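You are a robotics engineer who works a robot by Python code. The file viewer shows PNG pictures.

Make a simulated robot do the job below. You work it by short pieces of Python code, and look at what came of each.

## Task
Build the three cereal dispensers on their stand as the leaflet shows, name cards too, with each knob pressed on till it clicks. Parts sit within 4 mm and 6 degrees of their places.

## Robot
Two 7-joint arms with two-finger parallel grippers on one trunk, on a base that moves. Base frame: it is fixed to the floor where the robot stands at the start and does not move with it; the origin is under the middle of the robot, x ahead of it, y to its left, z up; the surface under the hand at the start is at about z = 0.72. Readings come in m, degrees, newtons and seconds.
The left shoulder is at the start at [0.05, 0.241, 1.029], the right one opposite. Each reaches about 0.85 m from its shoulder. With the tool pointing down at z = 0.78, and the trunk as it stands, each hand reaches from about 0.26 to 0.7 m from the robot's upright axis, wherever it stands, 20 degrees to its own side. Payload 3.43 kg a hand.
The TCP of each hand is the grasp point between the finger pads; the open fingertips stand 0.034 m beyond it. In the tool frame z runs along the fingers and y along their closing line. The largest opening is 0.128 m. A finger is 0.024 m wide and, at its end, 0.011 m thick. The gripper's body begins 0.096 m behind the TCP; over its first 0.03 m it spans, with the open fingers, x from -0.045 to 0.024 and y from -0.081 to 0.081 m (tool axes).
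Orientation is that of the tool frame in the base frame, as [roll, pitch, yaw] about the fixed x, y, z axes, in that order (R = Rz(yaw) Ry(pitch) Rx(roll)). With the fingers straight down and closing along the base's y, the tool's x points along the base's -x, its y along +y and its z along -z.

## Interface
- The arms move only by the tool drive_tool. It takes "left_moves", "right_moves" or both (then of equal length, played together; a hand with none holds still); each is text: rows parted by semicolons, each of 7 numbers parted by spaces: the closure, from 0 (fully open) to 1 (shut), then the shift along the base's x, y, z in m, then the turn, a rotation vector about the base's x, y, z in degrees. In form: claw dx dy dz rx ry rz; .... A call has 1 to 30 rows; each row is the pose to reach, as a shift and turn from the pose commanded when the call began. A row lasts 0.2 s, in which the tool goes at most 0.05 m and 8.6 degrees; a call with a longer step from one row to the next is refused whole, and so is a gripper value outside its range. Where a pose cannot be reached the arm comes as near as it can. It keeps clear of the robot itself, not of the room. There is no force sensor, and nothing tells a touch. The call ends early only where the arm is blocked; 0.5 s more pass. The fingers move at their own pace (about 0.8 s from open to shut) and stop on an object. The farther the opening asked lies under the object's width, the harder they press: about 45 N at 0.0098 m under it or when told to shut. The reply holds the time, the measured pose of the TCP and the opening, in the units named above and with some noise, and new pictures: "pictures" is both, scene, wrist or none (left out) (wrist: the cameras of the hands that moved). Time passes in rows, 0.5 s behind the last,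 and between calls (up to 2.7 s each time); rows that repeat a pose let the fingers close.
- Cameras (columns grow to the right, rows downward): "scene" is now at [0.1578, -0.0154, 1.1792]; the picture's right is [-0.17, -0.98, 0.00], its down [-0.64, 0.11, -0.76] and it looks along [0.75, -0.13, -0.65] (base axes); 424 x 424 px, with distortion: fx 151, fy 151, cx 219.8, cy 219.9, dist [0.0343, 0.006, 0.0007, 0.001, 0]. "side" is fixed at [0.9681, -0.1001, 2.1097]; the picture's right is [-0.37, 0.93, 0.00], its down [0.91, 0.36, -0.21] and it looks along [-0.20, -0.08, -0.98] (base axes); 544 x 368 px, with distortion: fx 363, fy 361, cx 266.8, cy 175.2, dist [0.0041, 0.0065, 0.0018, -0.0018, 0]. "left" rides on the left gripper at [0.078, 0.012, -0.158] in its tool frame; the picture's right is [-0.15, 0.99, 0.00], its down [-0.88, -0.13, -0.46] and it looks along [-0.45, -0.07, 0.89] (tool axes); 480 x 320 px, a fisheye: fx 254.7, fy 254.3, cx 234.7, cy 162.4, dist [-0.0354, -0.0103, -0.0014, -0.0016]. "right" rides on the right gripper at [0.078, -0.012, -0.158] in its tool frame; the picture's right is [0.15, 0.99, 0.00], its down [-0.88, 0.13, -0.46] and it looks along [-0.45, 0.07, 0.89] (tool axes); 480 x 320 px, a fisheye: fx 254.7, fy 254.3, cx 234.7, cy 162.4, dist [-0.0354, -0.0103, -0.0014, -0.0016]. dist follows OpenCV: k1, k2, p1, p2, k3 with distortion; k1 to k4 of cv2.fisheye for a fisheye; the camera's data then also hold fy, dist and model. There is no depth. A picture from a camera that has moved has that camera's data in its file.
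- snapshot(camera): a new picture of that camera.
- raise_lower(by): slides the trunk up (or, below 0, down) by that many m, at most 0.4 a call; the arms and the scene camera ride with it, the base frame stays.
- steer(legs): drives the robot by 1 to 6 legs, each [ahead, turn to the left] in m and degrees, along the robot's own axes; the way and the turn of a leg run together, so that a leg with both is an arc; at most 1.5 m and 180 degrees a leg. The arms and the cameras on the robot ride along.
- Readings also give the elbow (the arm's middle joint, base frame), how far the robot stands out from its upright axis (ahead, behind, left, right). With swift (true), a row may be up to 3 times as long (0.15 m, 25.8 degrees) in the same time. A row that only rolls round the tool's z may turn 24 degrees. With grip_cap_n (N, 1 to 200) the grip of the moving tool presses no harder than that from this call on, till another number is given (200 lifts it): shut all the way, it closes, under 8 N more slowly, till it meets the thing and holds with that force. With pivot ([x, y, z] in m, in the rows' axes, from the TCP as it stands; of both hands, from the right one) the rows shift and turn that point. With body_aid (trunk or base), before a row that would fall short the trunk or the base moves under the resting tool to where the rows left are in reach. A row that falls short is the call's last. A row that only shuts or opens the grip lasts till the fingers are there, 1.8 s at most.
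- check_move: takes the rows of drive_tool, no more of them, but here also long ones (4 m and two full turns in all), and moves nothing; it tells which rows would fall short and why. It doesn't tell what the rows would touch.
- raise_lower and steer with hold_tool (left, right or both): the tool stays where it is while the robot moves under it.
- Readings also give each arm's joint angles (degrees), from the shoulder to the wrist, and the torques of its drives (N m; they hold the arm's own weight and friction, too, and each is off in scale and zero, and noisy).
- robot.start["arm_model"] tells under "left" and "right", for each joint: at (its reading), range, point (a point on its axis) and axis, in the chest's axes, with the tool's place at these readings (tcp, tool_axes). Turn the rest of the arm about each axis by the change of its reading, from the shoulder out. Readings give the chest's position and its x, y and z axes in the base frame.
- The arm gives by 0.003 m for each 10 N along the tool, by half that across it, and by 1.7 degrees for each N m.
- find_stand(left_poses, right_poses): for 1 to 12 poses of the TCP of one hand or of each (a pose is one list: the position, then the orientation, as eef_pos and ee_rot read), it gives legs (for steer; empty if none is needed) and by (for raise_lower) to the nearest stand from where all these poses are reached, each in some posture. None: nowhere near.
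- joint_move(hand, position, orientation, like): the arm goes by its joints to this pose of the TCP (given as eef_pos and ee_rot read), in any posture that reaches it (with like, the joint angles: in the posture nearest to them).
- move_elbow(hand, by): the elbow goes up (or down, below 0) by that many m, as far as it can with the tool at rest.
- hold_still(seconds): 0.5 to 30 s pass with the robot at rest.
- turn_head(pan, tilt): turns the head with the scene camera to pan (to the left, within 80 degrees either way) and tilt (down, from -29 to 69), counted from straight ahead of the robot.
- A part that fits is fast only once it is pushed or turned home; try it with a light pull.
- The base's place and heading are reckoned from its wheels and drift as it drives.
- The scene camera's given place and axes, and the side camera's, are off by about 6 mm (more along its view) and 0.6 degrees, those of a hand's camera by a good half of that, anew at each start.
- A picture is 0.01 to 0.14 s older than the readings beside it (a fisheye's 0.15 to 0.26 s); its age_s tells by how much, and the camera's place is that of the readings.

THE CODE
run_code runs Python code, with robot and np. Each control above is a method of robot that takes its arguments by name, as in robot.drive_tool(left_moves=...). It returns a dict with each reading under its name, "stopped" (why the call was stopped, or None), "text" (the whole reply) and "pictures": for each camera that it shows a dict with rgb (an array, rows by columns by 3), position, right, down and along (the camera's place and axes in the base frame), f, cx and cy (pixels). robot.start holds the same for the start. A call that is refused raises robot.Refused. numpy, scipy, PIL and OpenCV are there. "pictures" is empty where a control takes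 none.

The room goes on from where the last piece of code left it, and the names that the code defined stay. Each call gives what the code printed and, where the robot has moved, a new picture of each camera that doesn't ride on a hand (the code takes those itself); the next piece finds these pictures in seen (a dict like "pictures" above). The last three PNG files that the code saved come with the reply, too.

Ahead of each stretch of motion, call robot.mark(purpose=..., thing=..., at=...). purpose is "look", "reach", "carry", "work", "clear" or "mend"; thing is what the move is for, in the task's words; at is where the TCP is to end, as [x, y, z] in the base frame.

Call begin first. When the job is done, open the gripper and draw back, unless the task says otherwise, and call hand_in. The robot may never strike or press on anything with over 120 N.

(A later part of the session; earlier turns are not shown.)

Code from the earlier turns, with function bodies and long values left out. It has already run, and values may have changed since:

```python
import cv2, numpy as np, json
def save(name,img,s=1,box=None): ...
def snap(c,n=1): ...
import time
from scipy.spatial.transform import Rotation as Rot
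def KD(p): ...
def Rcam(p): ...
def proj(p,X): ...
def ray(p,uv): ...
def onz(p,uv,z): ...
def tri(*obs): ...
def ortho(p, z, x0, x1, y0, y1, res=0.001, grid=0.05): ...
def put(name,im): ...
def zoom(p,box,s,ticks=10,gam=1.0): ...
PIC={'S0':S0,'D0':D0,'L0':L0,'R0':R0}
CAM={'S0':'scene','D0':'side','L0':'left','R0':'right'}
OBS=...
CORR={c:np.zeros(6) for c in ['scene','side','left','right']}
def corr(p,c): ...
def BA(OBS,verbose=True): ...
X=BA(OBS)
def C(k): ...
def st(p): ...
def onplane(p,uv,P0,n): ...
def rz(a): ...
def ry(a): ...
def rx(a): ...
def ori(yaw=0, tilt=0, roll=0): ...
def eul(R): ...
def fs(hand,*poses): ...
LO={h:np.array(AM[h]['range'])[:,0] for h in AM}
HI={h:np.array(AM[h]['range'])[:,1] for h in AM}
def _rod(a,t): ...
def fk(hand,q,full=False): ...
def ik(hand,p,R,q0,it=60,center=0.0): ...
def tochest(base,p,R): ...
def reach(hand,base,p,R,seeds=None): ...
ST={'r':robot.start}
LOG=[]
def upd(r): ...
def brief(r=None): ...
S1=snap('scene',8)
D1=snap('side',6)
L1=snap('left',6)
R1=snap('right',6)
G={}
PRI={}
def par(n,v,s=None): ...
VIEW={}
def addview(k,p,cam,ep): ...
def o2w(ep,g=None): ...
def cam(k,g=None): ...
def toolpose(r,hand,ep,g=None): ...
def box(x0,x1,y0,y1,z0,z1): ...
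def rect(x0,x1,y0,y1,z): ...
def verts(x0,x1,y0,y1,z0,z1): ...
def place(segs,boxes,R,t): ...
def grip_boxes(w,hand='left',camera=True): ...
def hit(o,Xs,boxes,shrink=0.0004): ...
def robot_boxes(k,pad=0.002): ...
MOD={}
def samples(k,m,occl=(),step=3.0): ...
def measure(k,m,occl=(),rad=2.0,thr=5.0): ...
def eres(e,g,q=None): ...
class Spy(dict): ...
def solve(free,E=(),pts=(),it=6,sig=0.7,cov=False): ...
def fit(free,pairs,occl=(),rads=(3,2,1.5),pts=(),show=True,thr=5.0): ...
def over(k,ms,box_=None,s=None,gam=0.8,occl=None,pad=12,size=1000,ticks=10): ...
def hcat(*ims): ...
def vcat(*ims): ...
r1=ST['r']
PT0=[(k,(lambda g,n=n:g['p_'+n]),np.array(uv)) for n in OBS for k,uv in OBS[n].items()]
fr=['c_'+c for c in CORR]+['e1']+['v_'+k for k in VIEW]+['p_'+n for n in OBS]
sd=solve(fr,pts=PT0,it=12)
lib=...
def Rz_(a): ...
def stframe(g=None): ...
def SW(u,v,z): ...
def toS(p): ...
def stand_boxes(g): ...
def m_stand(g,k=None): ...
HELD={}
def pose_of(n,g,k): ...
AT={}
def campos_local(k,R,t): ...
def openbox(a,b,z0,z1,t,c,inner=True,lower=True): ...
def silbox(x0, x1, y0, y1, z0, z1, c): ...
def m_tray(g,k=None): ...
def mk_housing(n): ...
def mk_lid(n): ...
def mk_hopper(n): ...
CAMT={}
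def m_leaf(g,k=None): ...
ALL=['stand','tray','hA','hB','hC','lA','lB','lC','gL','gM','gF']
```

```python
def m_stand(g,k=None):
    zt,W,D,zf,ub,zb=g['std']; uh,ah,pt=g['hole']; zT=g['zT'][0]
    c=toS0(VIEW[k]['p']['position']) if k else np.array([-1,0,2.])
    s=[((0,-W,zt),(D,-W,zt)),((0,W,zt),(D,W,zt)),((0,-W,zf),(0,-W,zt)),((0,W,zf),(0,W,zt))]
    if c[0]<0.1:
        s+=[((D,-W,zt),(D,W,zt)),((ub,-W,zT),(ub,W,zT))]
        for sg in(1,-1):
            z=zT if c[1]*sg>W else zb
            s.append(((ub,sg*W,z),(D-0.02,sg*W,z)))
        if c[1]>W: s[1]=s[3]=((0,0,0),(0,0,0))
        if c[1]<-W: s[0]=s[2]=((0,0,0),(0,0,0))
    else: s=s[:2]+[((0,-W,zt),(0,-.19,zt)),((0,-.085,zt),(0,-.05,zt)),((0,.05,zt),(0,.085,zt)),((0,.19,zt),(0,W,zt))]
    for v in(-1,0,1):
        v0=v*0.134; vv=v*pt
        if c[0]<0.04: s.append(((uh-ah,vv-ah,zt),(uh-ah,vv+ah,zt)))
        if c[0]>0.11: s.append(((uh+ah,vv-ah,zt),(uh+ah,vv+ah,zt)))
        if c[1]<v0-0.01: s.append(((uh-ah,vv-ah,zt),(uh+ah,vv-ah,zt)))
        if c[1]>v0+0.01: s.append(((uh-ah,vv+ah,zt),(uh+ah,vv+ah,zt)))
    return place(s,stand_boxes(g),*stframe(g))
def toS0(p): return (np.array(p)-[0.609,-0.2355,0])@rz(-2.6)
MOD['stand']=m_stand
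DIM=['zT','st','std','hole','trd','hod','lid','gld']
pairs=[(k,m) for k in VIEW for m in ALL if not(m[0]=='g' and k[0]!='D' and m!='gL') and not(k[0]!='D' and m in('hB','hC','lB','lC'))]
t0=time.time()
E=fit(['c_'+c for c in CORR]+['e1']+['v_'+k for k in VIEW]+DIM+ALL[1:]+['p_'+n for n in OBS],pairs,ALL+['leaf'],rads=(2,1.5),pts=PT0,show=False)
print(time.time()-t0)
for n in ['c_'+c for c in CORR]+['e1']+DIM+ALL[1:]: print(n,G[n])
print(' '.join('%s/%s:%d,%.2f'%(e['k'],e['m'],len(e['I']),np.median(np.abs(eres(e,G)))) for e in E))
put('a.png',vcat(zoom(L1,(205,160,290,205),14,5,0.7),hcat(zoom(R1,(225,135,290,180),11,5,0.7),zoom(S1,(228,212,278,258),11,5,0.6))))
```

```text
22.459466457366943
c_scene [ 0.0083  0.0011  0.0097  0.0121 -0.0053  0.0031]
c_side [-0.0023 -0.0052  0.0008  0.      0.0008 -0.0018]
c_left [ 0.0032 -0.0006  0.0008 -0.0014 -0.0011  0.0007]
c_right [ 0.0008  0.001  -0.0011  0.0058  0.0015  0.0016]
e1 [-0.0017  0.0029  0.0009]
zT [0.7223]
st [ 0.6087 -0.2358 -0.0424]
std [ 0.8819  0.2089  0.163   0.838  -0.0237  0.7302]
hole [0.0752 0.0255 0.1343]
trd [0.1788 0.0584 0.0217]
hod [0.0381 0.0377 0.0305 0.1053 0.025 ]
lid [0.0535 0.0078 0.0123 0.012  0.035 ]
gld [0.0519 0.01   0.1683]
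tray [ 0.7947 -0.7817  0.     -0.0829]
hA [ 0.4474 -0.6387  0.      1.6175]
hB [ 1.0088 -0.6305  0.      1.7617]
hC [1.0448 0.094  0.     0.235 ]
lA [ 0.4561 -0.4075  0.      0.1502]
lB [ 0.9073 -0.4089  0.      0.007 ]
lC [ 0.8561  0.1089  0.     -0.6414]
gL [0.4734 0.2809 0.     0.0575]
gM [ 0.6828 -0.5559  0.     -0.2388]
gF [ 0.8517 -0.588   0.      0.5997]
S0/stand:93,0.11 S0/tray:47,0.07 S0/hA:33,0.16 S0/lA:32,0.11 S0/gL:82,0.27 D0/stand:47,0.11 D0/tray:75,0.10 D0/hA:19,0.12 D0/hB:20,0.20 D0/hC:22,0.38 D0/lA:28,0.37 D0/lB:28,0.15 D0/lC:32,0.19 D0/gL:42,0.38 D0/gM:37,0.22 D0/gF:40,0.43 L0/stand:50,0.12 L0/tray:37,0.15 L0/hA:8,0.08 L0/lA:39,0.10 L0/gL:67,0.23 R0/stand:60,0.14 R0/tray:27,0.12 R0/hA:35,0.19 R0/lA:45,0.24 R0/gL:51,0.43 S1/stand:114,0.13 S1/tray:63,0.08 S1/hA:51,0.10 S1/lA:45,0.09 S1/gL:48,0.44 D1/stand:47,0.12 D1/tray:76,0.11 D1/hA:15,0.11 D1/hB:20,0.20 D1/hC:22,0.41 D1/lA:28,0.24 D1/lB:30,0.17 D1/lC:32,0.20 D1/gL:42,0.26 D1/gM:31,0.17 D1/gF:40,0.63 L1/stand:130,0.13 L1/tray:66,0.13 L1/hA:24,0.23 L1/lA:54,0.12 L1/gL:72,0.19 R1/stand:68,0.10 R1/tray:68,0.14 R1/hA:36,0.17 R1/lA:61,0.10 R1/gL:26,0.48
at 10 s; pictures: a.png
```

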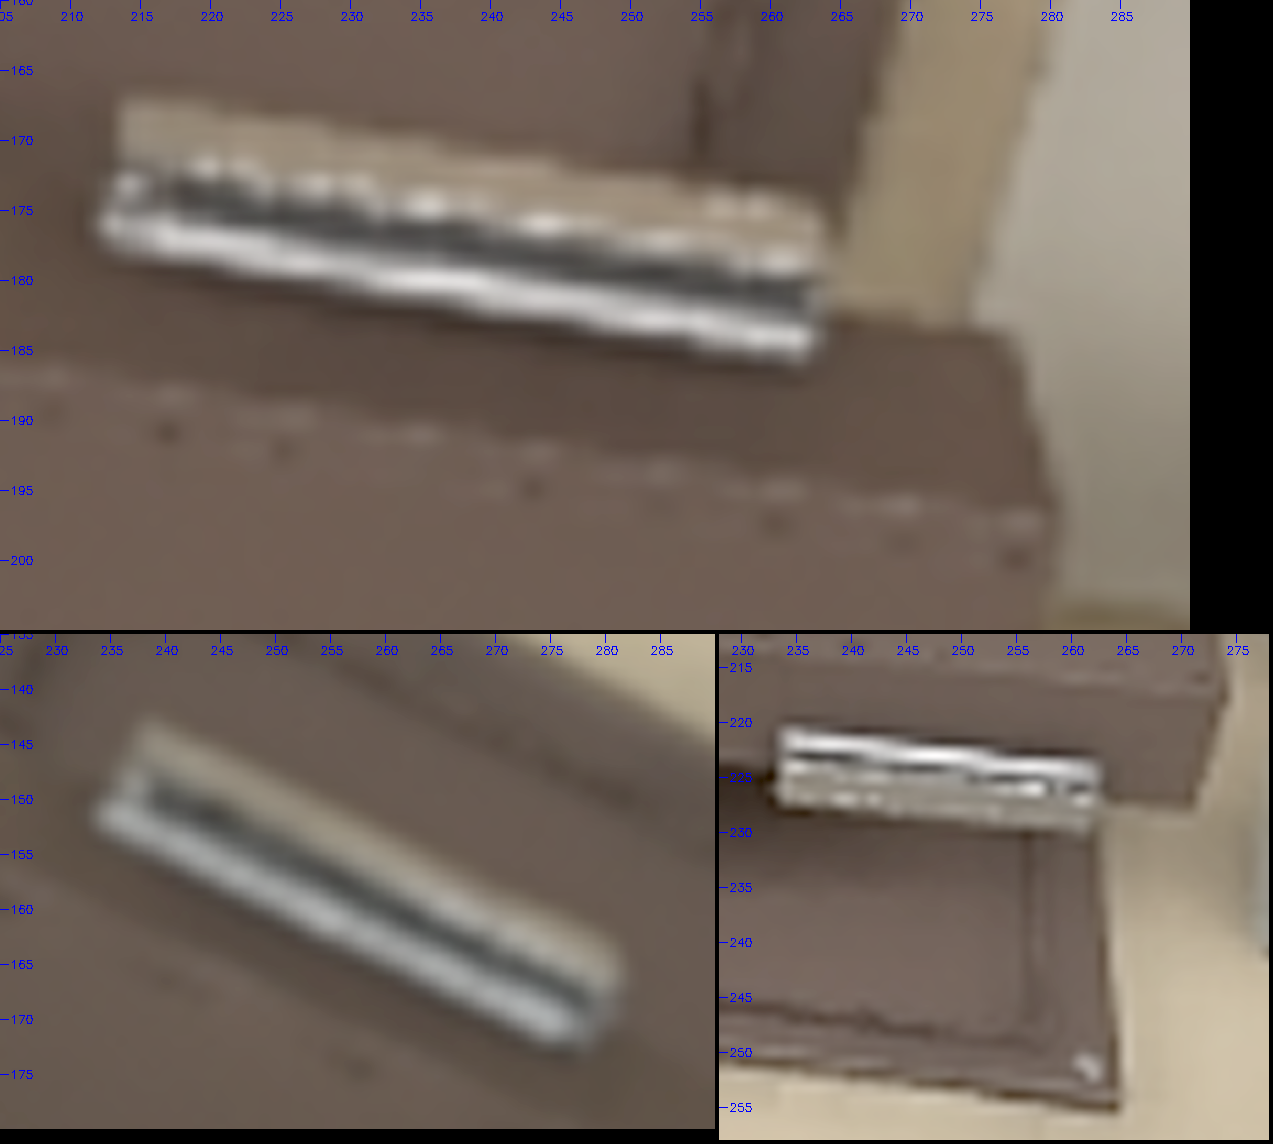

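```python
lib=r'''
from scipy.ndimage import gaussian_filter1d
from scipy.spatial.transform import Slerp
EP={'e':1}; CMD={}; GRIP={'left':0.0,'right':0.0}
def sync(hands=('left','right')):
    r=ST['r']
    for h in hands: CMD[h]=(np.array(r[h+'_eef_pos'],float),Rot.from_euler('xyz',r[h+'_ee_rot'],degrees=True).as_matrix())
def cur(h):
    R,t=o2w(EP['e']); return R@CMD[h][0]+t,R@CMD[h][1]
def meas(h): return toolpose(ST['r'],h,EP['e'])
def w2o(p,Rr=None):
    R,t=o2w(EP['e']); return (R.T@(np.array(p)-t),None if Rr is None else R.T@Rr)
def cl(w): return float(np.clip(1-w/0.128,0,1))
def path(h,wps,v=0.045,w=8.2,blend=0.9,slow=None,start=None):
    # wps: (pos,R,closure or None); returns world poses per row
    p0,R0=start or cur(h); P_=[p0];Q=[R0];Gp=[GRIP[h]]
    for x in wps:
        P_.append(np.array(x[0],float)); Q.append(x[1] if x[1] is not None else Q[-1]); Gp.append(x[2] if len(x)>2 and x[2] is not None else Gp[-1])
    s=[0]
    for i in range(1,len(P_)):
        vv=wps[i-1][3] if len(wps[i-1])>3 else v
        s.append(s[-1]+max(np.linalg.norm(P_[i]-P_[i-1])/vv,np.degrees(Rot.from_matrix(Q[i]@Q[i-1].T).magnitude())/w,0.3))
    s=np.array(s); b=blend; pad=1.6*b; ds=0.02
    ss=np.arange(-pad-4*b,s[-1]+pad+4*b+1,ds); sc=np.clip(ss,0,s[-1])
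    Pp=np.stack([np.interp(sc,s,np.array(P_)[:,i]) for i in range(3)],1); Gg=np.interp(sc,s,Gp)
    qq=Slerp(s,Rot.from_matrix(np.array(Q)))(sc).as_quat()
    for i in range(1,len(qq)):
        if qq[i]@qq[i-1]<0: qq[i]*=-1
    kw=dict(sigma=b/ds,axis=0,mode='nearest',truncate=1.6)
    Pp=gaussian_filter1d(Pp,**kw); qq=gaussian_filter1d(qq,**kw)
    t0=-pad*0.8; n=int(np.ceil(s[-1]+pad-t0)); ts=t0+(np.arange(1,n+1))*(s[-1]+pad-t0)/n
    out=[]
    for t in ts:
        i=int(round((t-ss[0])/ds)); out.append((Pp[i],Rot.from_quat(qq[i]).as_matrix(),float(Gg[i])))
    out[-1]=(P_[-1],Q[-1],Gp[-1]); return out
def rows(h,pl,base=None):
    p0,R0=base or CMD[h]; o=[]
    for p,R,g in pl:
        po,Ro=w2o(p,R); o.append('%.4f %.5f %.5f %.5f %.3f %.3f %.3f'%(g,*(po-p0),*np.degrees(Rot.from_matrix(Ro@R0.T).as_rotvec())))
    return '; '.join(o)
def run(plans,**kw):
    n=max(len(p) for p in plans.values()); plans={h:list(p)+[p[-1]]*(n-len(p)) for h,p in plans.items()}
    nc=int(np.ceil(n/30)); cuts=[int(round(i*n/nc)) for i in range(nc+1)]
    for a,b in zip(cuts[:-1],cuts[1:]):
        r=upd(robot.drive_tool(**{h+'_moves':rows(h,p[a:b]) for h,p in plans.items()},**kw))
        bad=False
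        for h,p in plans.items():
            CMD[h]=w2o(*p[b-1][:2]); GRIP[h]=p[b-1][2]; pm,Rm=meas(h)
            e=pm-p[b-1][0]; er=np.degrees(Rot.from_matrix(Rm@p[b-1][1].T).as_rotvec())
            print(h,'rows',b-a,'at',pm.round(4),'err mm',(e*1000).round(1),'deg',er.round(1),'w',r[h+'_grip_width'],'q',np.round(r[h+'_joint angles']).astype(int).tolist(),'el',np.round(r[h+'_elbow'],2).tolist(),'t',r['clock'])
            if np.linalg.norm(e)>0.012: bad=True
        ex=[l for l in r['text'].split('\n') if not any(l.startswith(x) for x in('clock','left_','right_','trunk','robot x','stands','chest','head'))]
        if ex: print(ex)
        if r['stopped'] or bad: print('ABORT'); raise RuntimeError('stopped or short')
    return r
def grip(h,c,n=1,**kw):
    p,R=cur(h); return run({h:[(p,R,c)]*n},**kw)
def chk(plans):
    n=max(len(p) for p in plans.values()); st_=int(np.ceil(n/30)); kw={}
    for h,p in plans.items():
        p=list(p)+[p[-1]]*(n-len(p)); kw[h+'_moves']=rows(h,p[(n-1)%st_::st_])
    print('check:',robot.check_move(**kw)['text'])
def boxpts(c,h,d=0.008):
    ax=[np.linspace(-a,a,max(2,int(2*a/d)+2)) for a in h]; g=np.stack(np.meshgrid(*ax,indexing='ij'),-1).reshape(-1,3)
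    return g[(np.abs(np.abs(g)-h)<1e-9).any(1)]+c
def sdist(P_,b):
    c,R,h=b; q=np.abs((P_-c)@R)-h; return np.linalg.norm(np.maximum(q,0),axis=1)+np.minimum(q.max(1),0)
EXTRA={}
def env():
    e={}
    for n in ALL+['leaf']:
        if n in HELD: continue
        if n[0]=='g':
            a,z0,z1=G['gld']; e[n]=place([],openbox(a,a,0,z1,0.003,None)[1],*pose_of(n,G,None))[1]
        else: e[n]=MOD[n](G,None)[1]
    e['table']=[(np.array([0.731,-0.24,G['zT'][0]-0.015]),rz(-2.45),np.array([0.376,0.722,0.015]))]
    e['wall']=[(np.array([1.23,-0.24,1.2]),rz(-2.45),np.array([0.1,3,1.2]))]
    e.update({k:v for k,v in EXTRA.items() if k not in HELD}); return e
def chest():
    R,t=o2w(EP['e']); r=ST['r']; return R@np.array(r['chest position'])+t,R@np.array(r['chest axes']).T
def sim(h,pl,held=None,lim=0.03,q=None,ch=None,other=True,w=None):
    q=np.array(ST['r'][h+'_joint angles'] if q is None else q,float); cp,cR=ch or chest(); e=env(); best={}; worst=(0,0); mm=(999,0,0)
    oh='left' if h=='right' else 'right'
    if other:
        po,Ro=cur(oh); e['otherhand']=[(Ro@c+po,Ro,hh) for c,hh in grip_boxes(ST['r'][oh+'_grip_width'])]
    hp=np.concatenate([boxpts(c,hh,0.006) for c,hh in held]) if held else None
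    for i,(p,R,g) in enumerate(pl):
        q,err=ik(h,cR.T@(p-cp),cR.T@R,q,12,0.03)
        if err>worst[0]: worst=(err,i)
        m=np.minimum(q-LO[h],HI[h]-q)
        if m.min()<mm[0] and i>2: mm=(m.min(),m.argmin()+1,i)
        pts=fk(h,q,True)[2]@cR.T+cp; ww=w if w is not None else (1-g)*0.128
        gb=grip_boxes(ww)
        parts={'finger':(np.concatenate([boxpts(c,hh,0.006) for c,hh in gb[:4]])@R.T+p,0),'body':(np.concatenate([boxpts(c,hh,0.012) for c,hh in gb[4:7]])@R.T+p,0),'cam':(boxpts(*gb[7],0.012)@R.T+p,0),
          'arm':(np.concatenate([np.linspace(pts[1],pts[3],12),np.linspace(pts[3],pts[5],12)]),0.055)}
        if hp is not None: parts['held']=(hp@R.T+p,0)
        for n,bs in e.items():
            for pn,(P_,rad) in parts.items():
                cc=P_.mean(0); rr=np.linalg.norm(P_-cc,axis=1).max()
                for b in bs:
                    if sdist(cc[None],b)[0]-rr-rad>lim: continue
                    d=sdist(P_,b).min()-rad
                    if d<best.get((pn,n),(lim,0))[0]: best[(pn,n)]=(d,i)
    print(h,'n',len(pl),'ikerr %.4f@%d'%worst,'margin %.0f j%d@%d'%mm,'qend',q.round(0).astype(int).tolist(),'el',pts[3].round(2).tolist(),'| '+', '.join('%s-%s %.0f@%d'%(a,b,d*1000,i) for (a,b),(d,i) in sorted(best.items(),key=lambda x:x[1][0])))
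    return q
NV={'n':1}
def look(cams,n=4):
    NV['n']+=1; ks=[]
    for c in cams:
        k={'scene':'S','side':'D','left':'L','right':'R'}[c]+str(NV['n']); addview(k,snap(c,n),c,EP['e']); VIEW[k]['held']=dict(HELD); VIEW[k]['at']=dict(AT); ks.append(k)
    print(ks); return ks
def mark(purpose,thing,at): robot.mark(purpose=purpose,thing=thing,at=[round(float(x),4) for x in w2o(at)[0]])
'''
open('lib3.py','w').write(lib); exec(lib); sync()
zT=G['zT'][0]
def obox(x,y,yaw,hx,hy,z0,z1): return (np.array([x,y,(z0+z1)/2]),rz(yaw),np.array([hx,hy,(z1-z0)/2]))
EXTRA.update(w1=[obox(0.4395,-0.024,107.6,.032,.033,zT,zT+.058),obox(0.4365,-0.015,107.6,.05,.005,zT+.023,zT+.034)],
 w2=[obox(0.5065,-0.184,153.5,.032,.033,zT,zT+.058),obox(0.499,-0.180,153.5,.05,.005,zT+.023,zT+.034)],
 w3=[obox(0.926,-0.126,53,.032,.033,zT,zT+.058),obox(0.931,-0.119,53,.05,.005,zT+.023,zT+.034)],
 k1=[obox(0.481,-0.869,0,.019,.019,zT,zT+.028)],kB=[obox(1.035,-0.5025,0,.019,.019,zT,zT+.028)],kC=[obox(0.842,-0.276,0,.019,.019,zT,zT+.028)],
 rack=[obox(0.469,-0.759,-2.5,.065,.059,zT,zT+.012)],cO=[obox(0.425,-0.755,-2.5,.002,.043,zT,zT+.047)],cG=[obox(0.469,-0.757,-2.5,.002,.043,zT,zT+.047)],cP=[obox(0.514,-0.759,-2.5,.002,.043,zT,zT+.047)])
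Rt,tt=pose_of('tray',G,None); tyaw=np.degrees(G['tray'][3])
tip=tt+Rt@np.array([0,0.057,0.0095]); Rg=ori(tyaw,15,-180); pg=tip-0.034*Rg[:,2]
p0,R0=cur('right')
plR=path('right',[((0.66,-0.60,1.06),ori(tyaw,7,-85),0.3),((pg[0]-0.02,pg[1]-0.015,0.95),ori(tyaw,14,-172),0.7),(pg+[0,0,0.06],Rg,cl(0.03))])
plL=path('left',[((0.47,0.17,0.99),ori(0,30),0)])
sim('right',plR+[(pg,Rg,cl(0.03))],other=False); sim('left',plL,other=False); chk({'right':plR,'left':plL})
```

```text
right n 31 ikerr 0.0000@0 margin 2 j6@3 qend [93, 59, -104, 54, -87, 67, 17] el [0.43, -0.75, 1.03] | finger-tray 3@30, finger-table 6@30
left n 10 ikerr 0.0000@9 margin 4 j7@9 qend [111, 71, -85, 98, -86, 84, -168] el [0.08, 0.21, 1.07] | 
check: right hand would fall short: row 24 (row 24: joint 7 at its end (1 is at the shoulder); short by 0.012 m and 203.0 degrees; another posture of the arm reaches the last pose; with body_aid the robot looks for a place from which the rows are in reach)
at 10 s; pictures: scene, side
```

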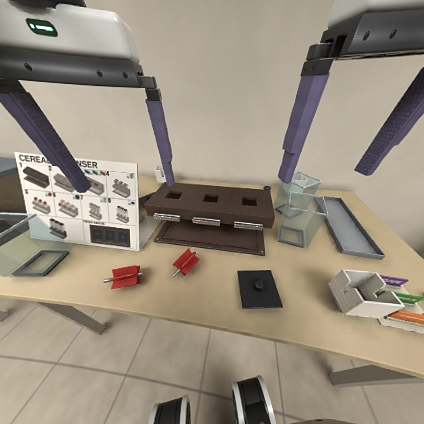

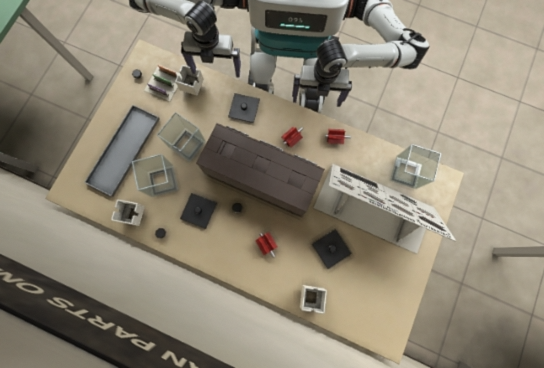

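```python
def rows(h,pl,base=None):
    p0,R0=base or CMD[h]; o=[]; prev=np.zeros(3)
    for p,R,g in pl:
        po,Ro=w2o(p,R); rv=np.degrees(Rot.from_matrix(Ro@R0.T).as_rotvec()); a=np.linalg.norm(rv)
        if a>1:
            alt=rv*(a-360)/a
            if np.linalg.norm(alt-prev)<np.linalg.norm(rv-prev): rv=alt
        prev=rv; o.append('%.4f %.5f %.5f %.5f %.3f %.3f %.3f'%(g,*(po-p0),*rv))
    return '; '.join(o)
def chk(plans):
    n=max(len(p) for p in plans.values()); st_=int(np.ceil(n/30)); kw={}
    for h,p in plans.items():
        p=list(p)+[p[-1]]*(n-len(p)); kw[h+'_moves']=rows(h,p[(n-1)%st_::st_])
    t=robot.check_move(**kw)['text']; print('check:',t); return t.startswith('every row')
plL=path('left',[((0.48,0.15,0.99),ori(8,30),0)],v=0.03)
sim('left',plL,other=False)
if chk({'right':plR,'left':plL}):
    mark('reach','drip tray',pg)
    run({'right':plR,'left':plL})
    ks=look(['right','left','scene','side'],6)
    put('a.png',over(ks[0],['tray','gM','gF'],(0,0,480,260),2.8,occl=ALL,ticks=20))
    put('b.png',zoom(VIEW[ks[1]]['p']['rgb'][::-1,::-1],(60,70,440,300),4.2,0,0.9))
```

```text
left n 13 ikerr 0.0000@0 margin 9 j6@3 qend [115, 68, -90, 101, -89, 84, -154] el [0.09, 0.21, 1.08] | 
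check: every row is in reach
right rows 30 at [ 0.7897 -0.7241  0.8238] err mm [-1.   0.2 -0.8] deg [-0.2  0.   0.2] w 0.0344 q [110, 57, -123, 55, -76, 69, 15] el [0.43, -0.75, 1.08] t 16.1
left rows 30 at [0.4783 0.1509 0.9918] err mm [-1.7  0.9  1.8] deg [-0.3  0.2  0. ] w 0.1283 q [119, 68, -96, 101, -88, 82, -155] el [0.09, 0.2, 1.09] t 16.1
["left joints allow a turn about the tool's z of: [10.0, -320.0]", "right joints allow a turn about the tool's z of: [160.0, -180.0]"]
['R2', 'L2', 'S2', 'D2']
at 16 s; pictures: scene, side, a.png, b.png
```

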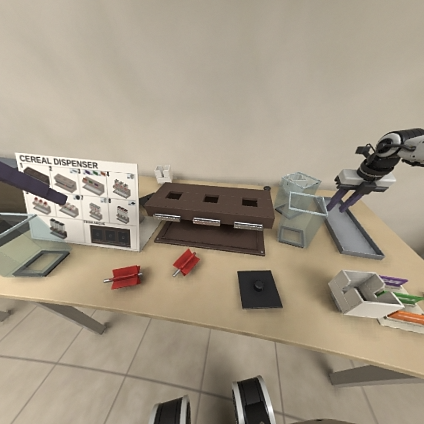

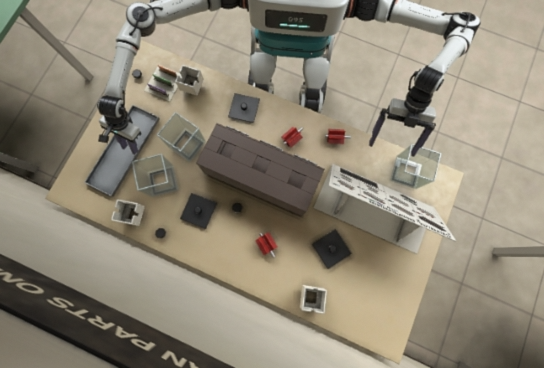

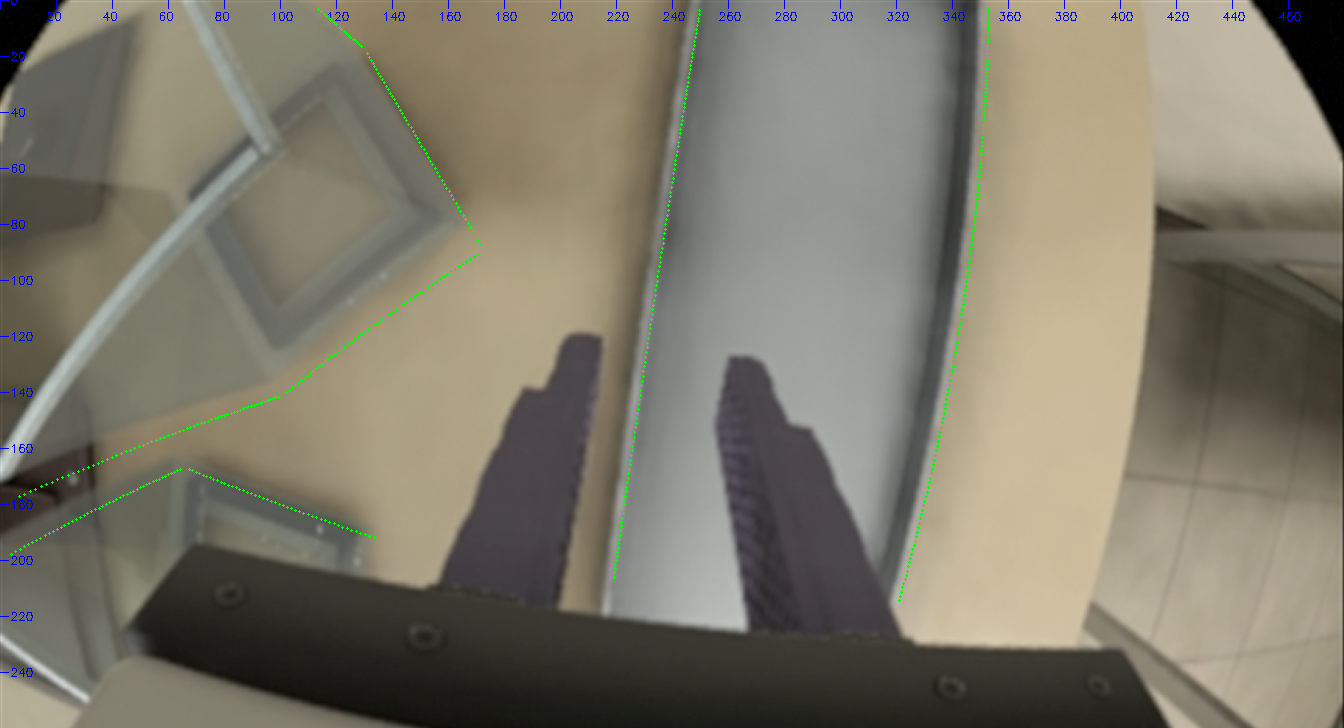

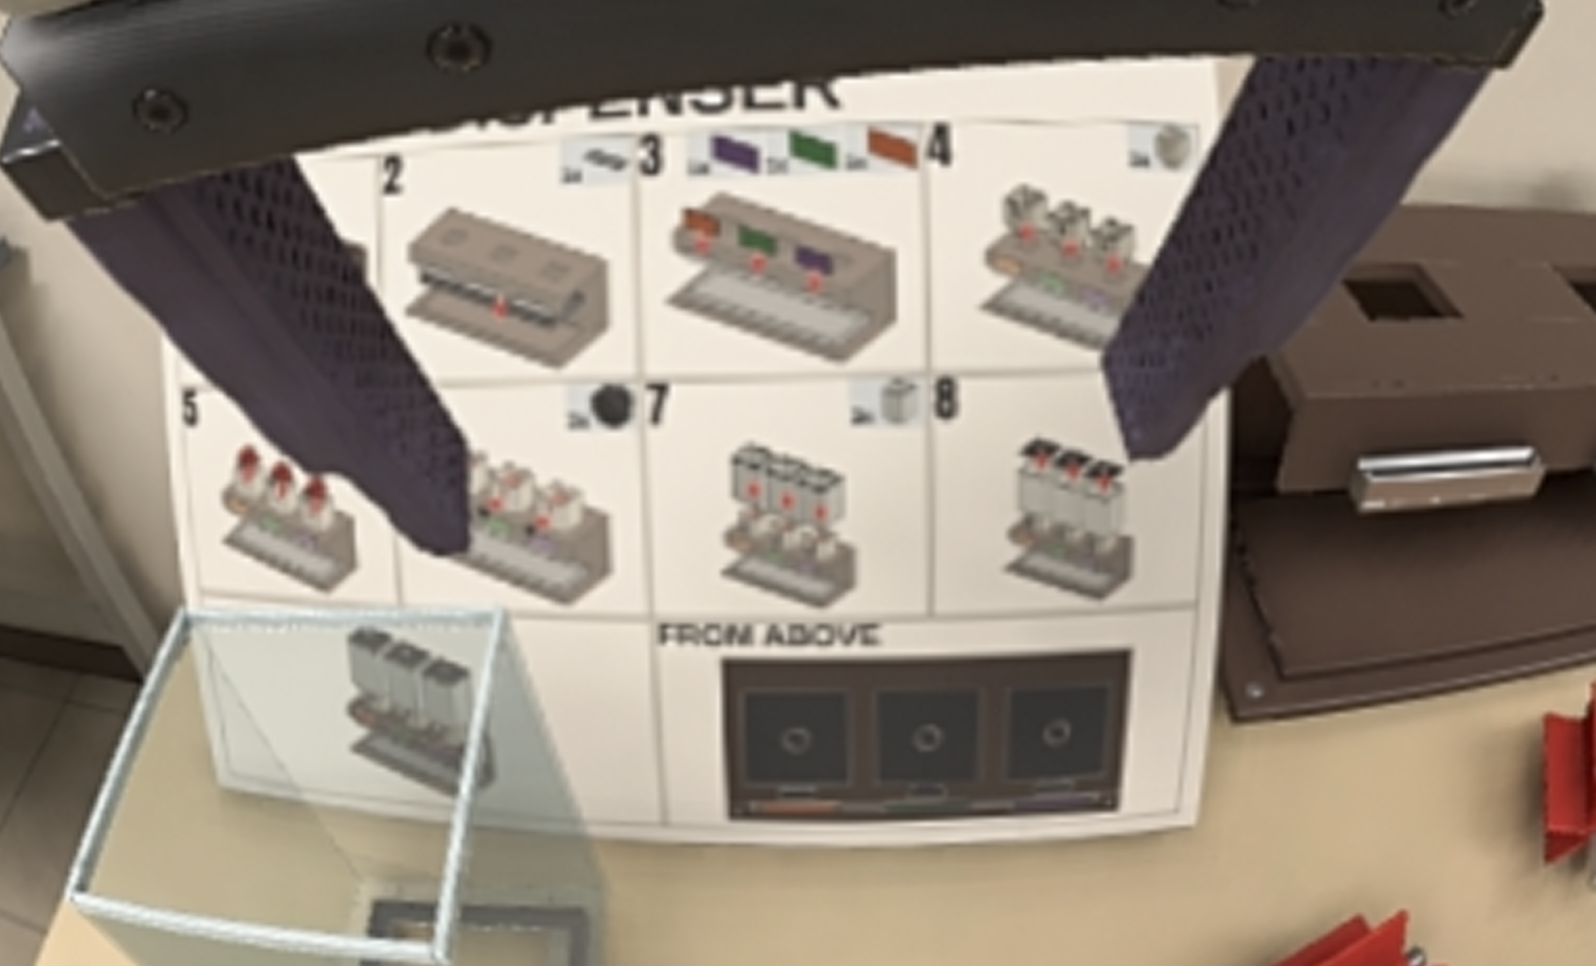

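```python
def toolcam(k,g=None):
    g=g or G; v=VIEW[k]; hand=v['cam']; q=cam(k,g); Rm=Rot.from_rotvec(g['c_'+hand][3:]).as_matrix(); Rc0,pc0=CAMT[hand]
    R=Rcam(q).T@(Rm@Rc0); return q['position']-R@(pc0+Rc0.T@g['c_'+hand][:3]),R
def upd_camt():
    for h in('left','right'):
        Rs=[];ps=[]
        for k,v in VIEW.items():
            if v['cam']==h:
                R=Rot.from_euler('xyz',v['r'][h+'_ee_rot'],degrees=True).as_matrix(); p=np.array(v['r'][h+'_eef_pos'])
                Rs.append(Rcam(v['p'])@R); ps.append(R.T@(v['p']['position']-p))
        ps=np.array(ps); print(h,ps.mean(0),ps.std(0),len(ps))
        nom=np.array([0.078,0.012 if h=='left' else -0.012,-0.158])
        CAMT[h]=(Rot.from_matrix(np.array(Rs)).mean().as_matrix(),np.clip(ps.mean(0),nom-0.0005,nom+0.0005))
upd_camt()
def fing_over(k,box_,s):
    p,R=toolcam(k); w=VIEW[k]['r'][VIEW[k]['cam']+'_grip_width']/2; im=zoom(VIEW[k]['p'],box_,s,10,0.7)
    for sg in(1,-1):
        for a,b in [((.012,sg*w,.034),(-.012,sg*w,.034)),((.012,sg*w,.034),(.012,sg*w,-.02)),((-.012,sg*w,.034),(-.012,sg*w,-.02)),((.012,sg*w,.034),(.012,sg*(w+.011),.034))]:
            for u,v in proj(cam(k),np.linspace(a,b,14)@R.T+p): cv2.circle(im,(int(round((u-box_[0])*s)),int(round((v-box_[1])*s))),1,(0,255,0),-1)
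    return im
put('a.png',vcat(hcat(fing_over('R2',(180,110,290,190),7),fing_over('R1',(110,100,170,180),7),fing_over('R1',(295,125,345,205),7)),hcat(fing_over('L0',(110,125,170,205),7),fing_over('L0',(295,105,355,185),7))))
```

```text
left [ 0.0772  0.0123 -0.158 ] [0.0006 0.0003 0.0004] 3
right [ 0.0781 -0.0109 -0.1577] [0.0014 0.0007 0.0006] 3
at 16 s; pictures: a.png
```

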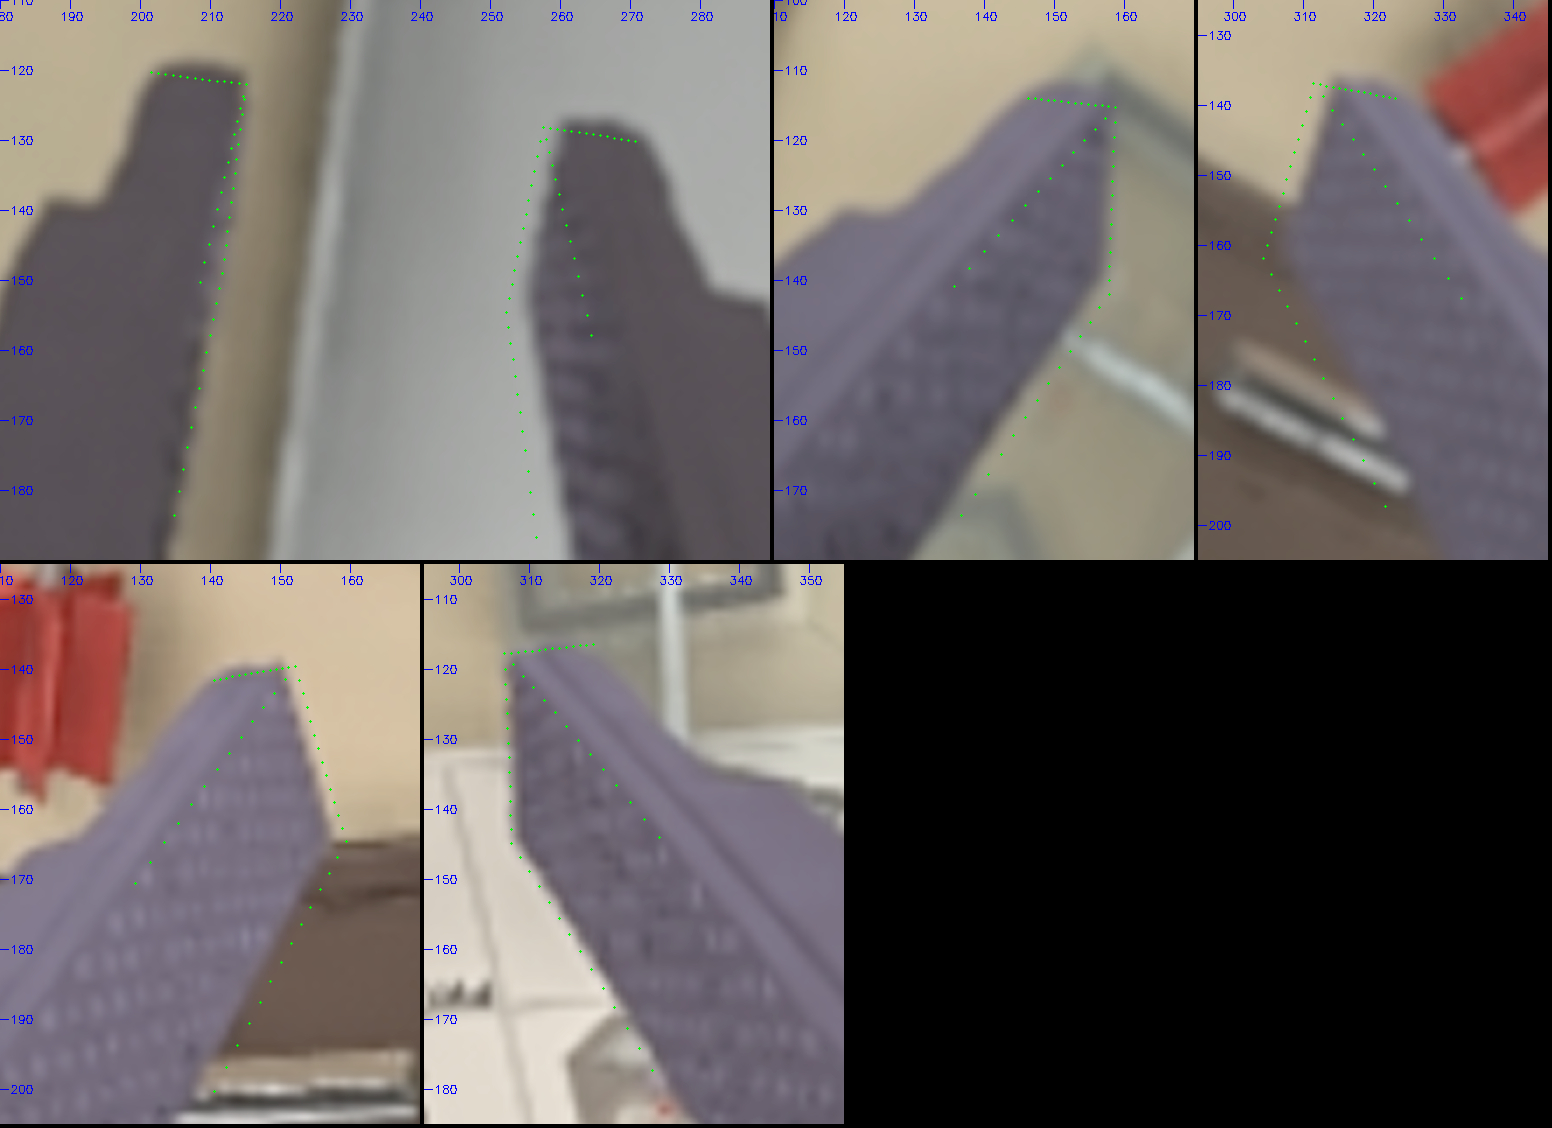

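```python
par('fin',[0.0007,0.012,0.012,0.034],[0.001,0.001,0.001,0.0005])
def m_fing(g,k):
    p,R=toolcam(k,g); d,xa,xb,zt=g['fin']; w=VIEW[k]['r'][VIEW[k]['cam']+'_grip_width']/2+d; s=[]
    for sg in(1,-1):
        s+=[((xa*0.8,sg*w,zt),(-xb*0.8,sg*w,zt)),((-xb,sg*w,zt-0.003),(-xb,sg*w,-.02)),((xa,sg*(w+0.002),zt),(xa,sg*(w+.007),zt))]
    return place(s,[],R,p)
MOD['fing']=m_fing
_rb=robot_boxes
def samples(k,m,occl=(),step=3.0):
    q=cam(k); segs,bx=MOD[m](G,k); bx=list(bx)+(robot_boxes(k) if m!='fing' else [])
    for o in occl:
        if o!=m and m!='fing': bx+=list(MOD[o](G,k)[1])
    I=[];T=[]
    for i,s in enumerate(segs):
        uv=proj(q,s); L=np.linalg.norm(uv[1]-uv[0])
        if not np.isfinite(L) or L>1500 or L<1: continue
        n=int(max(1,(L-3)//step))
        ts=(1.5+(np.arange(n)+.5)*(L-3)/n)/L if L>5 else np.array([.5])
        I+=[i]*len(ts); T+=list(ts)
    I=np.array(I,int);T=np.array(T)
    if not len(I): return I,T,np.zeros((0,2)),np.zeros((0,2))
    Xs=segs[I,0]+(segs[I,1]-segs[I,0])*T[:,None]; uv=proj(q,Xs); H,W=q['rgb'].shape[:2]
    ok=(~hit(q['position'],Xs,bx))&(uv[:,0]>3)&(uv[:,0]<W-4)&(uv[:,1]>3)&(uv[:,1]<H-4)&((Xs-q['position'])@q['along']>0.02)
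    if q['model']=='fisheye': ok&=np.hypot(uv[:,0]-q['cx'],uv[:,1]-q['cy'])<245
    for x0,y0,x1,y1 in VIEW[k]['masks']: ok&=~((uv[:,0]>x0)&(uv[:,0]<x1)&(uv[:,1]>y0)&(uv[:,1]<y1))
    d=proj(q,Xs+(segs[I,1]-segs[I,0])*1e-3)-uv; d/=np.linalg.norm(d,axis=1)[:,None]+1e-12
    return I[ok],T[ok],uv[ok],d[ok]
pairs+=[(k,'fing') for k in('L0','R0','R2','L2','L1')]+[('R2','tray'),('L2','stand'),('L2','gL'),('S2','stand'),('S2','tray'),('S2','lA'),('S2','hA')]
CAL=['c_'+c for c in CORR]
def bigfit(extra=(),rads=(3.5,2,1.5),showp=()):
    ks=sorted({k for k,m in pairs}|{k for k,f,uv in PT0})
    fr=CAL+['e%d'%e for e in sorted({VIEW[k]['ep'] for k in ks}) if e>0]+['v_'+k for k in ks]+DIM+['fin']+list(extra)+['p_'+n for n in OBS]
    E=fit(fr,pairs,ALL+['leaf'],rads=rads,pts=PT0,show=False)
    for n in fr:
        if n[:2] not in('v_','p_') and (n in CAL or n[0]=='e' or n in showp or n in DIM): print(n,G[n])
    print('bad:',' '.join('%s/%s:%d,%.2f'%(e['k'],e['m'],len(e['I']),np.median(np.abs(eres(e,G)))) for e in E if np.median(np.abs(eres(e,G)))>0.3))
    return E
E=bigfit(ALL[1:],showp=['fin','tray','hA'])
print({k:(G['v_'+k]*1000).round(1).tolist() for k in VIEW if k[0] in'LR'})
```

```text
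c_scene [ 0.0085  0.0026  0.0101  0.0112 -0.0017  0.0056]
c_side [-0.003  -0.0055 -0.0022  0.0023 -0.0002  0.0021]
c_left [ 0.0032 -0.0011  0.0004 -0.0003 -0.0038  0.0036]
c_right [-0.0017  0.0024 -0.0013  0.0054 -0.0049  0.0032]
e1 [-0.0001  0.0021  0.    ]
zT [0.7189]
st [ 0.6105 -0.2345 -0.0398]
std [ 0.8803  0.2094  0.1634  0.838  -0.0228  0.7287]
hole [0.0759 0.0255 0.1347]
trd [0.179  0.0572 0.0236]
hod [0.0383 0.0376 0.0311 0.106  0.025 ]
lid [0.0537 0.0092 0.0135 0.012  0.035 ]
gld [0.0522 0.0137 0.1692]
fin [0.001  0.0128 0.0108 0.034 ]
tray [ 0.7995 -0.781   0.     -0.0787]
hA [ 0.4506 -0.6396  0.      1.6205]
bad: D0/hC:21,0.36 D0/lA:28,0.32 D0/gF:40,0.51 R0/gL:52,0.35 D1/hC:21,0.36 D1/gF:40,0.57
{'L0': [0.1, 0.1, -0.1, -0.2, -1.0, -0.6], 'R0': [0.1, -0.2, 0.0, -0.9, 0.3, 0.5], 'L1': [0.4, -0.4, 0.0, -0.9, -1.6, 1.0], 'R1': [-0.2, 0.0, 0.2, 1.6, -0.0, 0.1], 'R2': [0.0, 0.1, -0.6, -0.2, -0.7, -0.6], 'L2': [-0.2, -0.0, 0.3, 0.4, 1.6, 0.3]}
at 16 s; pictures: none, as the robot has not moved
```

```python
par('zT',0.720,0.0012)
E=bigfit(ALL[1:],rads=(1.5,),showp=['tray'])
zT=G['zT'][0]
Rt,tt=pose_of('tray',G,None); tyaw=np.degrees(G['tray'][3])
tip=tt+Rt@np.array([0,G['trd'][1]-0.0015,0.0105]); Rg=ori(tyaw,15,-180); pg=tip-0.034*Rg[:,2]; print(tip,pg)
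pl=path('right',[(pg,Rg,cl(0.03))],v=0.025)
sim('right',pl)
run({'right':pl+[(pg,Rg,1.0)]})
ks=look(['right','scene','side'],4)
put('a.png',hcat(over(ks[0],['tray'],(140,0,420,260),3,occl=ALL,ticks=20),over(ks[1],['tray'],(305,170,395,265),8,occl=ALL)))
```

```text
c_scene [ 0.0085  0.0024  0.01    0.0113 -0.0018  0.0054]
c_side [-0.003  -0.0054 -0.0022  0.0022 -0.0002  0.0019]
c_left [ 0.0032 -0.0011  0.0003 -0.0001 -0.0039  0.0036]
c_right [-0.0017  0.0025 -0.0015  0.0054 -0.0049  0.003 ]
e1 [-0.0002  0.0021  0.0001]
zT [0.7193]
st [ 0.6105 -0.2345 -0.0399]
std [ 0.8805  0.2094  0.1634  0.838  -0.0228  0.7289]
hole [0.0759 0.0255 0.1347]
trd [0.179  0.0572 0.0234]
hod [0.0383 0.0376 0.031  0.1061 0.025 ]
lid [0.0536 0.0091 0.0134 0.012  0.035 ]
gld [0.0522 0.0137 0.1692]
tray [ 0.7992 -0.781   0.     -0.0789]
bad: D0/hC:21,0.34 D0/lA:28,0.33 D0/gF:40,0.47 R0/gL:53,0.36 D1/hC:21,0.36 D1/gF:40,0.58
[ 0.8036 -0.7255  0.7298] [ 0.7949 -0.7248  0.7626]
right n 6 ikerr 0.0000@0 margin 34 j3@3 qend [95, 58, -110, 52, -82, 65, 15] el [0.44, -0.75, 1.04] | finger-tray 4@5, finger-table 7@5
right rows 7 at [ 0.7935 -0.7244  0.7633] err mm [-1.4  0.4  0.7] deg [-0.2  0.1 -0.1] w 0.0027 q [101, 56, -122, 53, -75, 62, 15] el [0.44, -0.75, 1.06] t 18.3
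["right joints allow a turn about the tool's z of: [160.0, -180.0]"]
['R3', 'S3', 'D3']
at 18 s; pictures: scene, side, a.png
```

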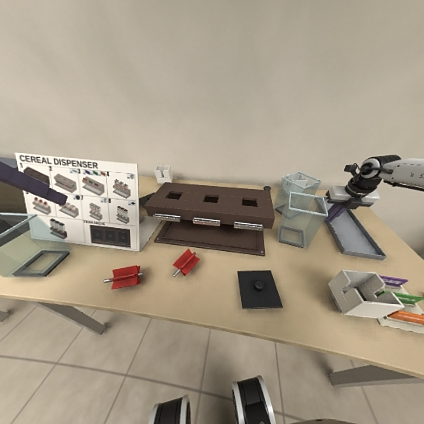

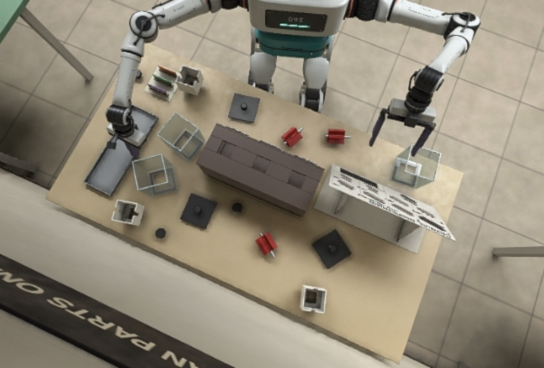

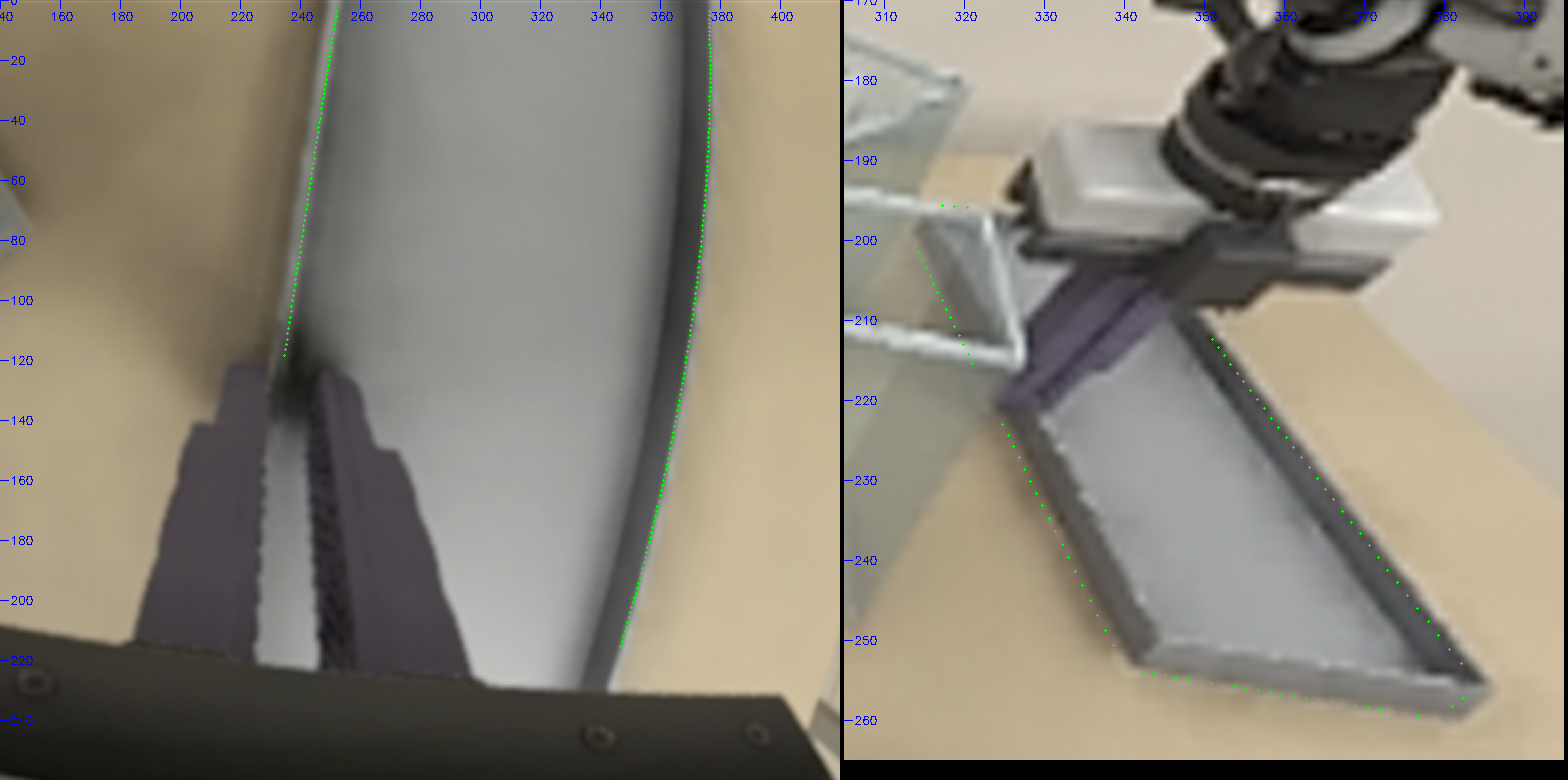

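```python
NI={'n':0}
def attach(n,hand,pose=None,sig=(.003,.003,.003,.04,.04,.04)):
    R,t=pose or pose_of(n,G,None); p,Rt=cur(hand); NI['n']+=1; pn='in%d_%s'%(NI['n'],n)
    par(pn,np.zeros(6),sig); HELD[n]=(hand,pn,Rt.T@R,Rt.T@(t-p)); return pn
def inhand(n):
    hand,pn,R0,t0=HELD[n]; d=G[pn]; return Rot.from_rotvec(d[3:]).as_matrix()@R0,t0+d[:3]
def tool_for(n,R,t):
    Ri,ti=inhand(n); Rt=R@Ri.T; return np.array(t)-Rt@ti,Rt
def newat(n,R,t,sig=(.004,.004,1e-6,.05)):
    NI['n']+=1; pn='at%d_%s'%(NI['n'],n); par(pn,[t[0],t[1],t[2]-G['zT'][0],np.arctan2(R[1,0],R[0,0])]+[0]*(len(sig)-4),sig); AT[n]=pn; HELD.pop(n,None); return pn
def heldboxes(n,bs):
    Ri,ti=inhand(n); return [(Ri,ti,c,h) for c,h in bs]
_sim_src=open('lib3.py').read()
_s=_sim_src[_sim_src.index('def sim('):_sim_src.index("NV={'n':1}")].replace("hp=np.concatenate([boxpts(c,hh,0.006) for c,hh in held]) if held else None","hp=np.concatenate([boxpts(c,hh,0.008)@Ri.T+ti for Ri,ti,c,hh in held]) if held else None")
exec(_s)
pn=newat('tray',*pose_of('tray',G,None))
ks=look(['right','scene','side'],4)
fit([pn]+['v_'+k for k in ks],[(ks[1],'tray'),(ks[2],'tray'),(ks[1],'stand'),(ks[1],'lA'),(ks[1],'hA')],ALL)
print(ST['r']['right_grip_width'])
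pin=attach('tray','right'); print(inhand('tray'))
Rs,ts=stframe(); syaw=np.degrees(G['st'][2])
TRB=[box(-.179,.179,-.0585,.0585,0,.022)]
def traypose(uw,z,tilt=0,v=0):
    # front bottom edge at (uw,v,z), back end raised by tilt
    R=Rs@ry(-tilt)@rz(90); return R,SW(uw,v,z)-R@np.array([0,0.0585,0])
p0,R0=cur('right')
pH,RH=tool_for('tray',*traypose(-0.152,0.80))
pl=path('right',[(p0+[0,-0.005,0.06],R0,1),(p0+[-0.03,0,0.205],rz(3)@R0,1),((0.60,-0.56,0.975),rz(45)@R0,1),(pH+[0.0,-0.03,0.115],rz(-4)@RH,1),(pH+[0,0,0.05],RH,1),(pH,RH,1,0.03)],v=0.04)
sim('right',pl,heldboxes('tray',TRB),w=0.003)
if chk({'right':pl}):
    mark('carry','drip tray',tool_for('tray',*traypose(-0.06,0.722,14))[0])
    run({'right':pl})
```

```text
['R4', 'S4', 'D4']
at1_tray [ 0.7992 -0.785   0.     -0.0829] sd [0.0006 0.0005 0.     0.0038]
S4/tray:47,0.13 D4/tray:45,0.15 S4/stand:118,0.10 S4/lA:45,0.12 S4/hA:51,0.11
0.0027
(array([[ 0.9659,  0.0038,  0.2588],
       [ 0.004 , -1.    ,  0.    ],
       [ 0.2588,  0.001 , -0.9659]]), array([-0.0025,  0.0597,  0.0442]))
right n 26 ikerr 0.0000@0 margin 19 j6@11 qend [104, 27, -97, 113, -82, 70, 14] el [0.49, -0.6, 1.1] | held-table 8@0, finger-table 16@0, held-stand 17@22, held-w2 20@25, held-w1 20@25
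check: every row is in reach
right rows 26 at [ 0.4543 -0.2377  0.8426] err mm [-2.7 -0.1 -0.7] deg [-0.3  0.1  0.2] w 0.0023 q [116, 24, -110, 113, -74, 59, 12] el [0.48, -0.59, 1.15] t 23.9
["right joints allow a turn about the tool's z of: [200.0, -180.0]"]
at 24 s; pictures: scene, side
```

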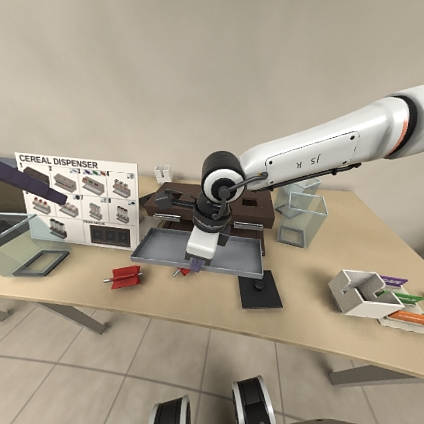

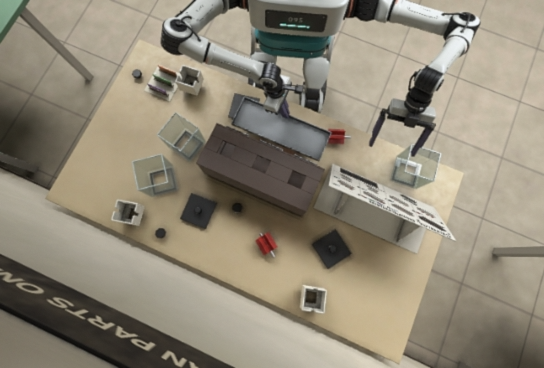

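```python
ks=look(['right','left','scene','side'],6); kR,kL,kS,kD=ks
VIEW[kS]['masks']=[(180,140,240,275)]
E=fit([pin]+['v_'+k for k in ks],[(k,'tray') for k in ks]+[(kL,'stand'),(kR,'fing')],ALL,rads=(4,2.5,1.5))
R,t=pose_of('tray',G,kS); print(toS(t),Rot.from_matrix((Rs@rz(90)).T@R).as_rotvec(degrees=True))
put('a.png',hcat(over(kR,['tray','stand'],(0,0,480,260),2,occl=ALL,ticks=20),over(kL,['tray','stand'],(0,40,160,260),4,occl=ALL,ticks=20)))
put('b.png',hcat(over(kS,['tray'],(120,150,280,290),6.5,occl=ALL),over(kD,['tray'],(225,50,340,170),5,occl=ALL)))
print([(l['right_eef_pos']) for l in LOG[-2:]],ST['r']['chest position'])
```

```text
['R5', 'L5', 'S5', 'D5']
in2_tray [ 0.0052  0.0004  0.001  -0.0608  0.0003 -0.02  ] sd [0.0005 0.0003 0.0005 0.0086 0.0028 0.0032]
R5/tray:98,0.14 L5/tray:61,0.44 S5/tray:63,0.26 D5/tray:67,0.44 L5/stand:69,0.32 R5/fing:32,0.38
[-0.096   0.0051  0.7995] [-3.5681  0.2638  0.4038]
[[0.7936, -0.7265, 0.7633], [0.4545, -0.2398, 0.8426]] [0.078, -0.3421, 1.0298]
at 24 s; pictures: a.png, b.png
```

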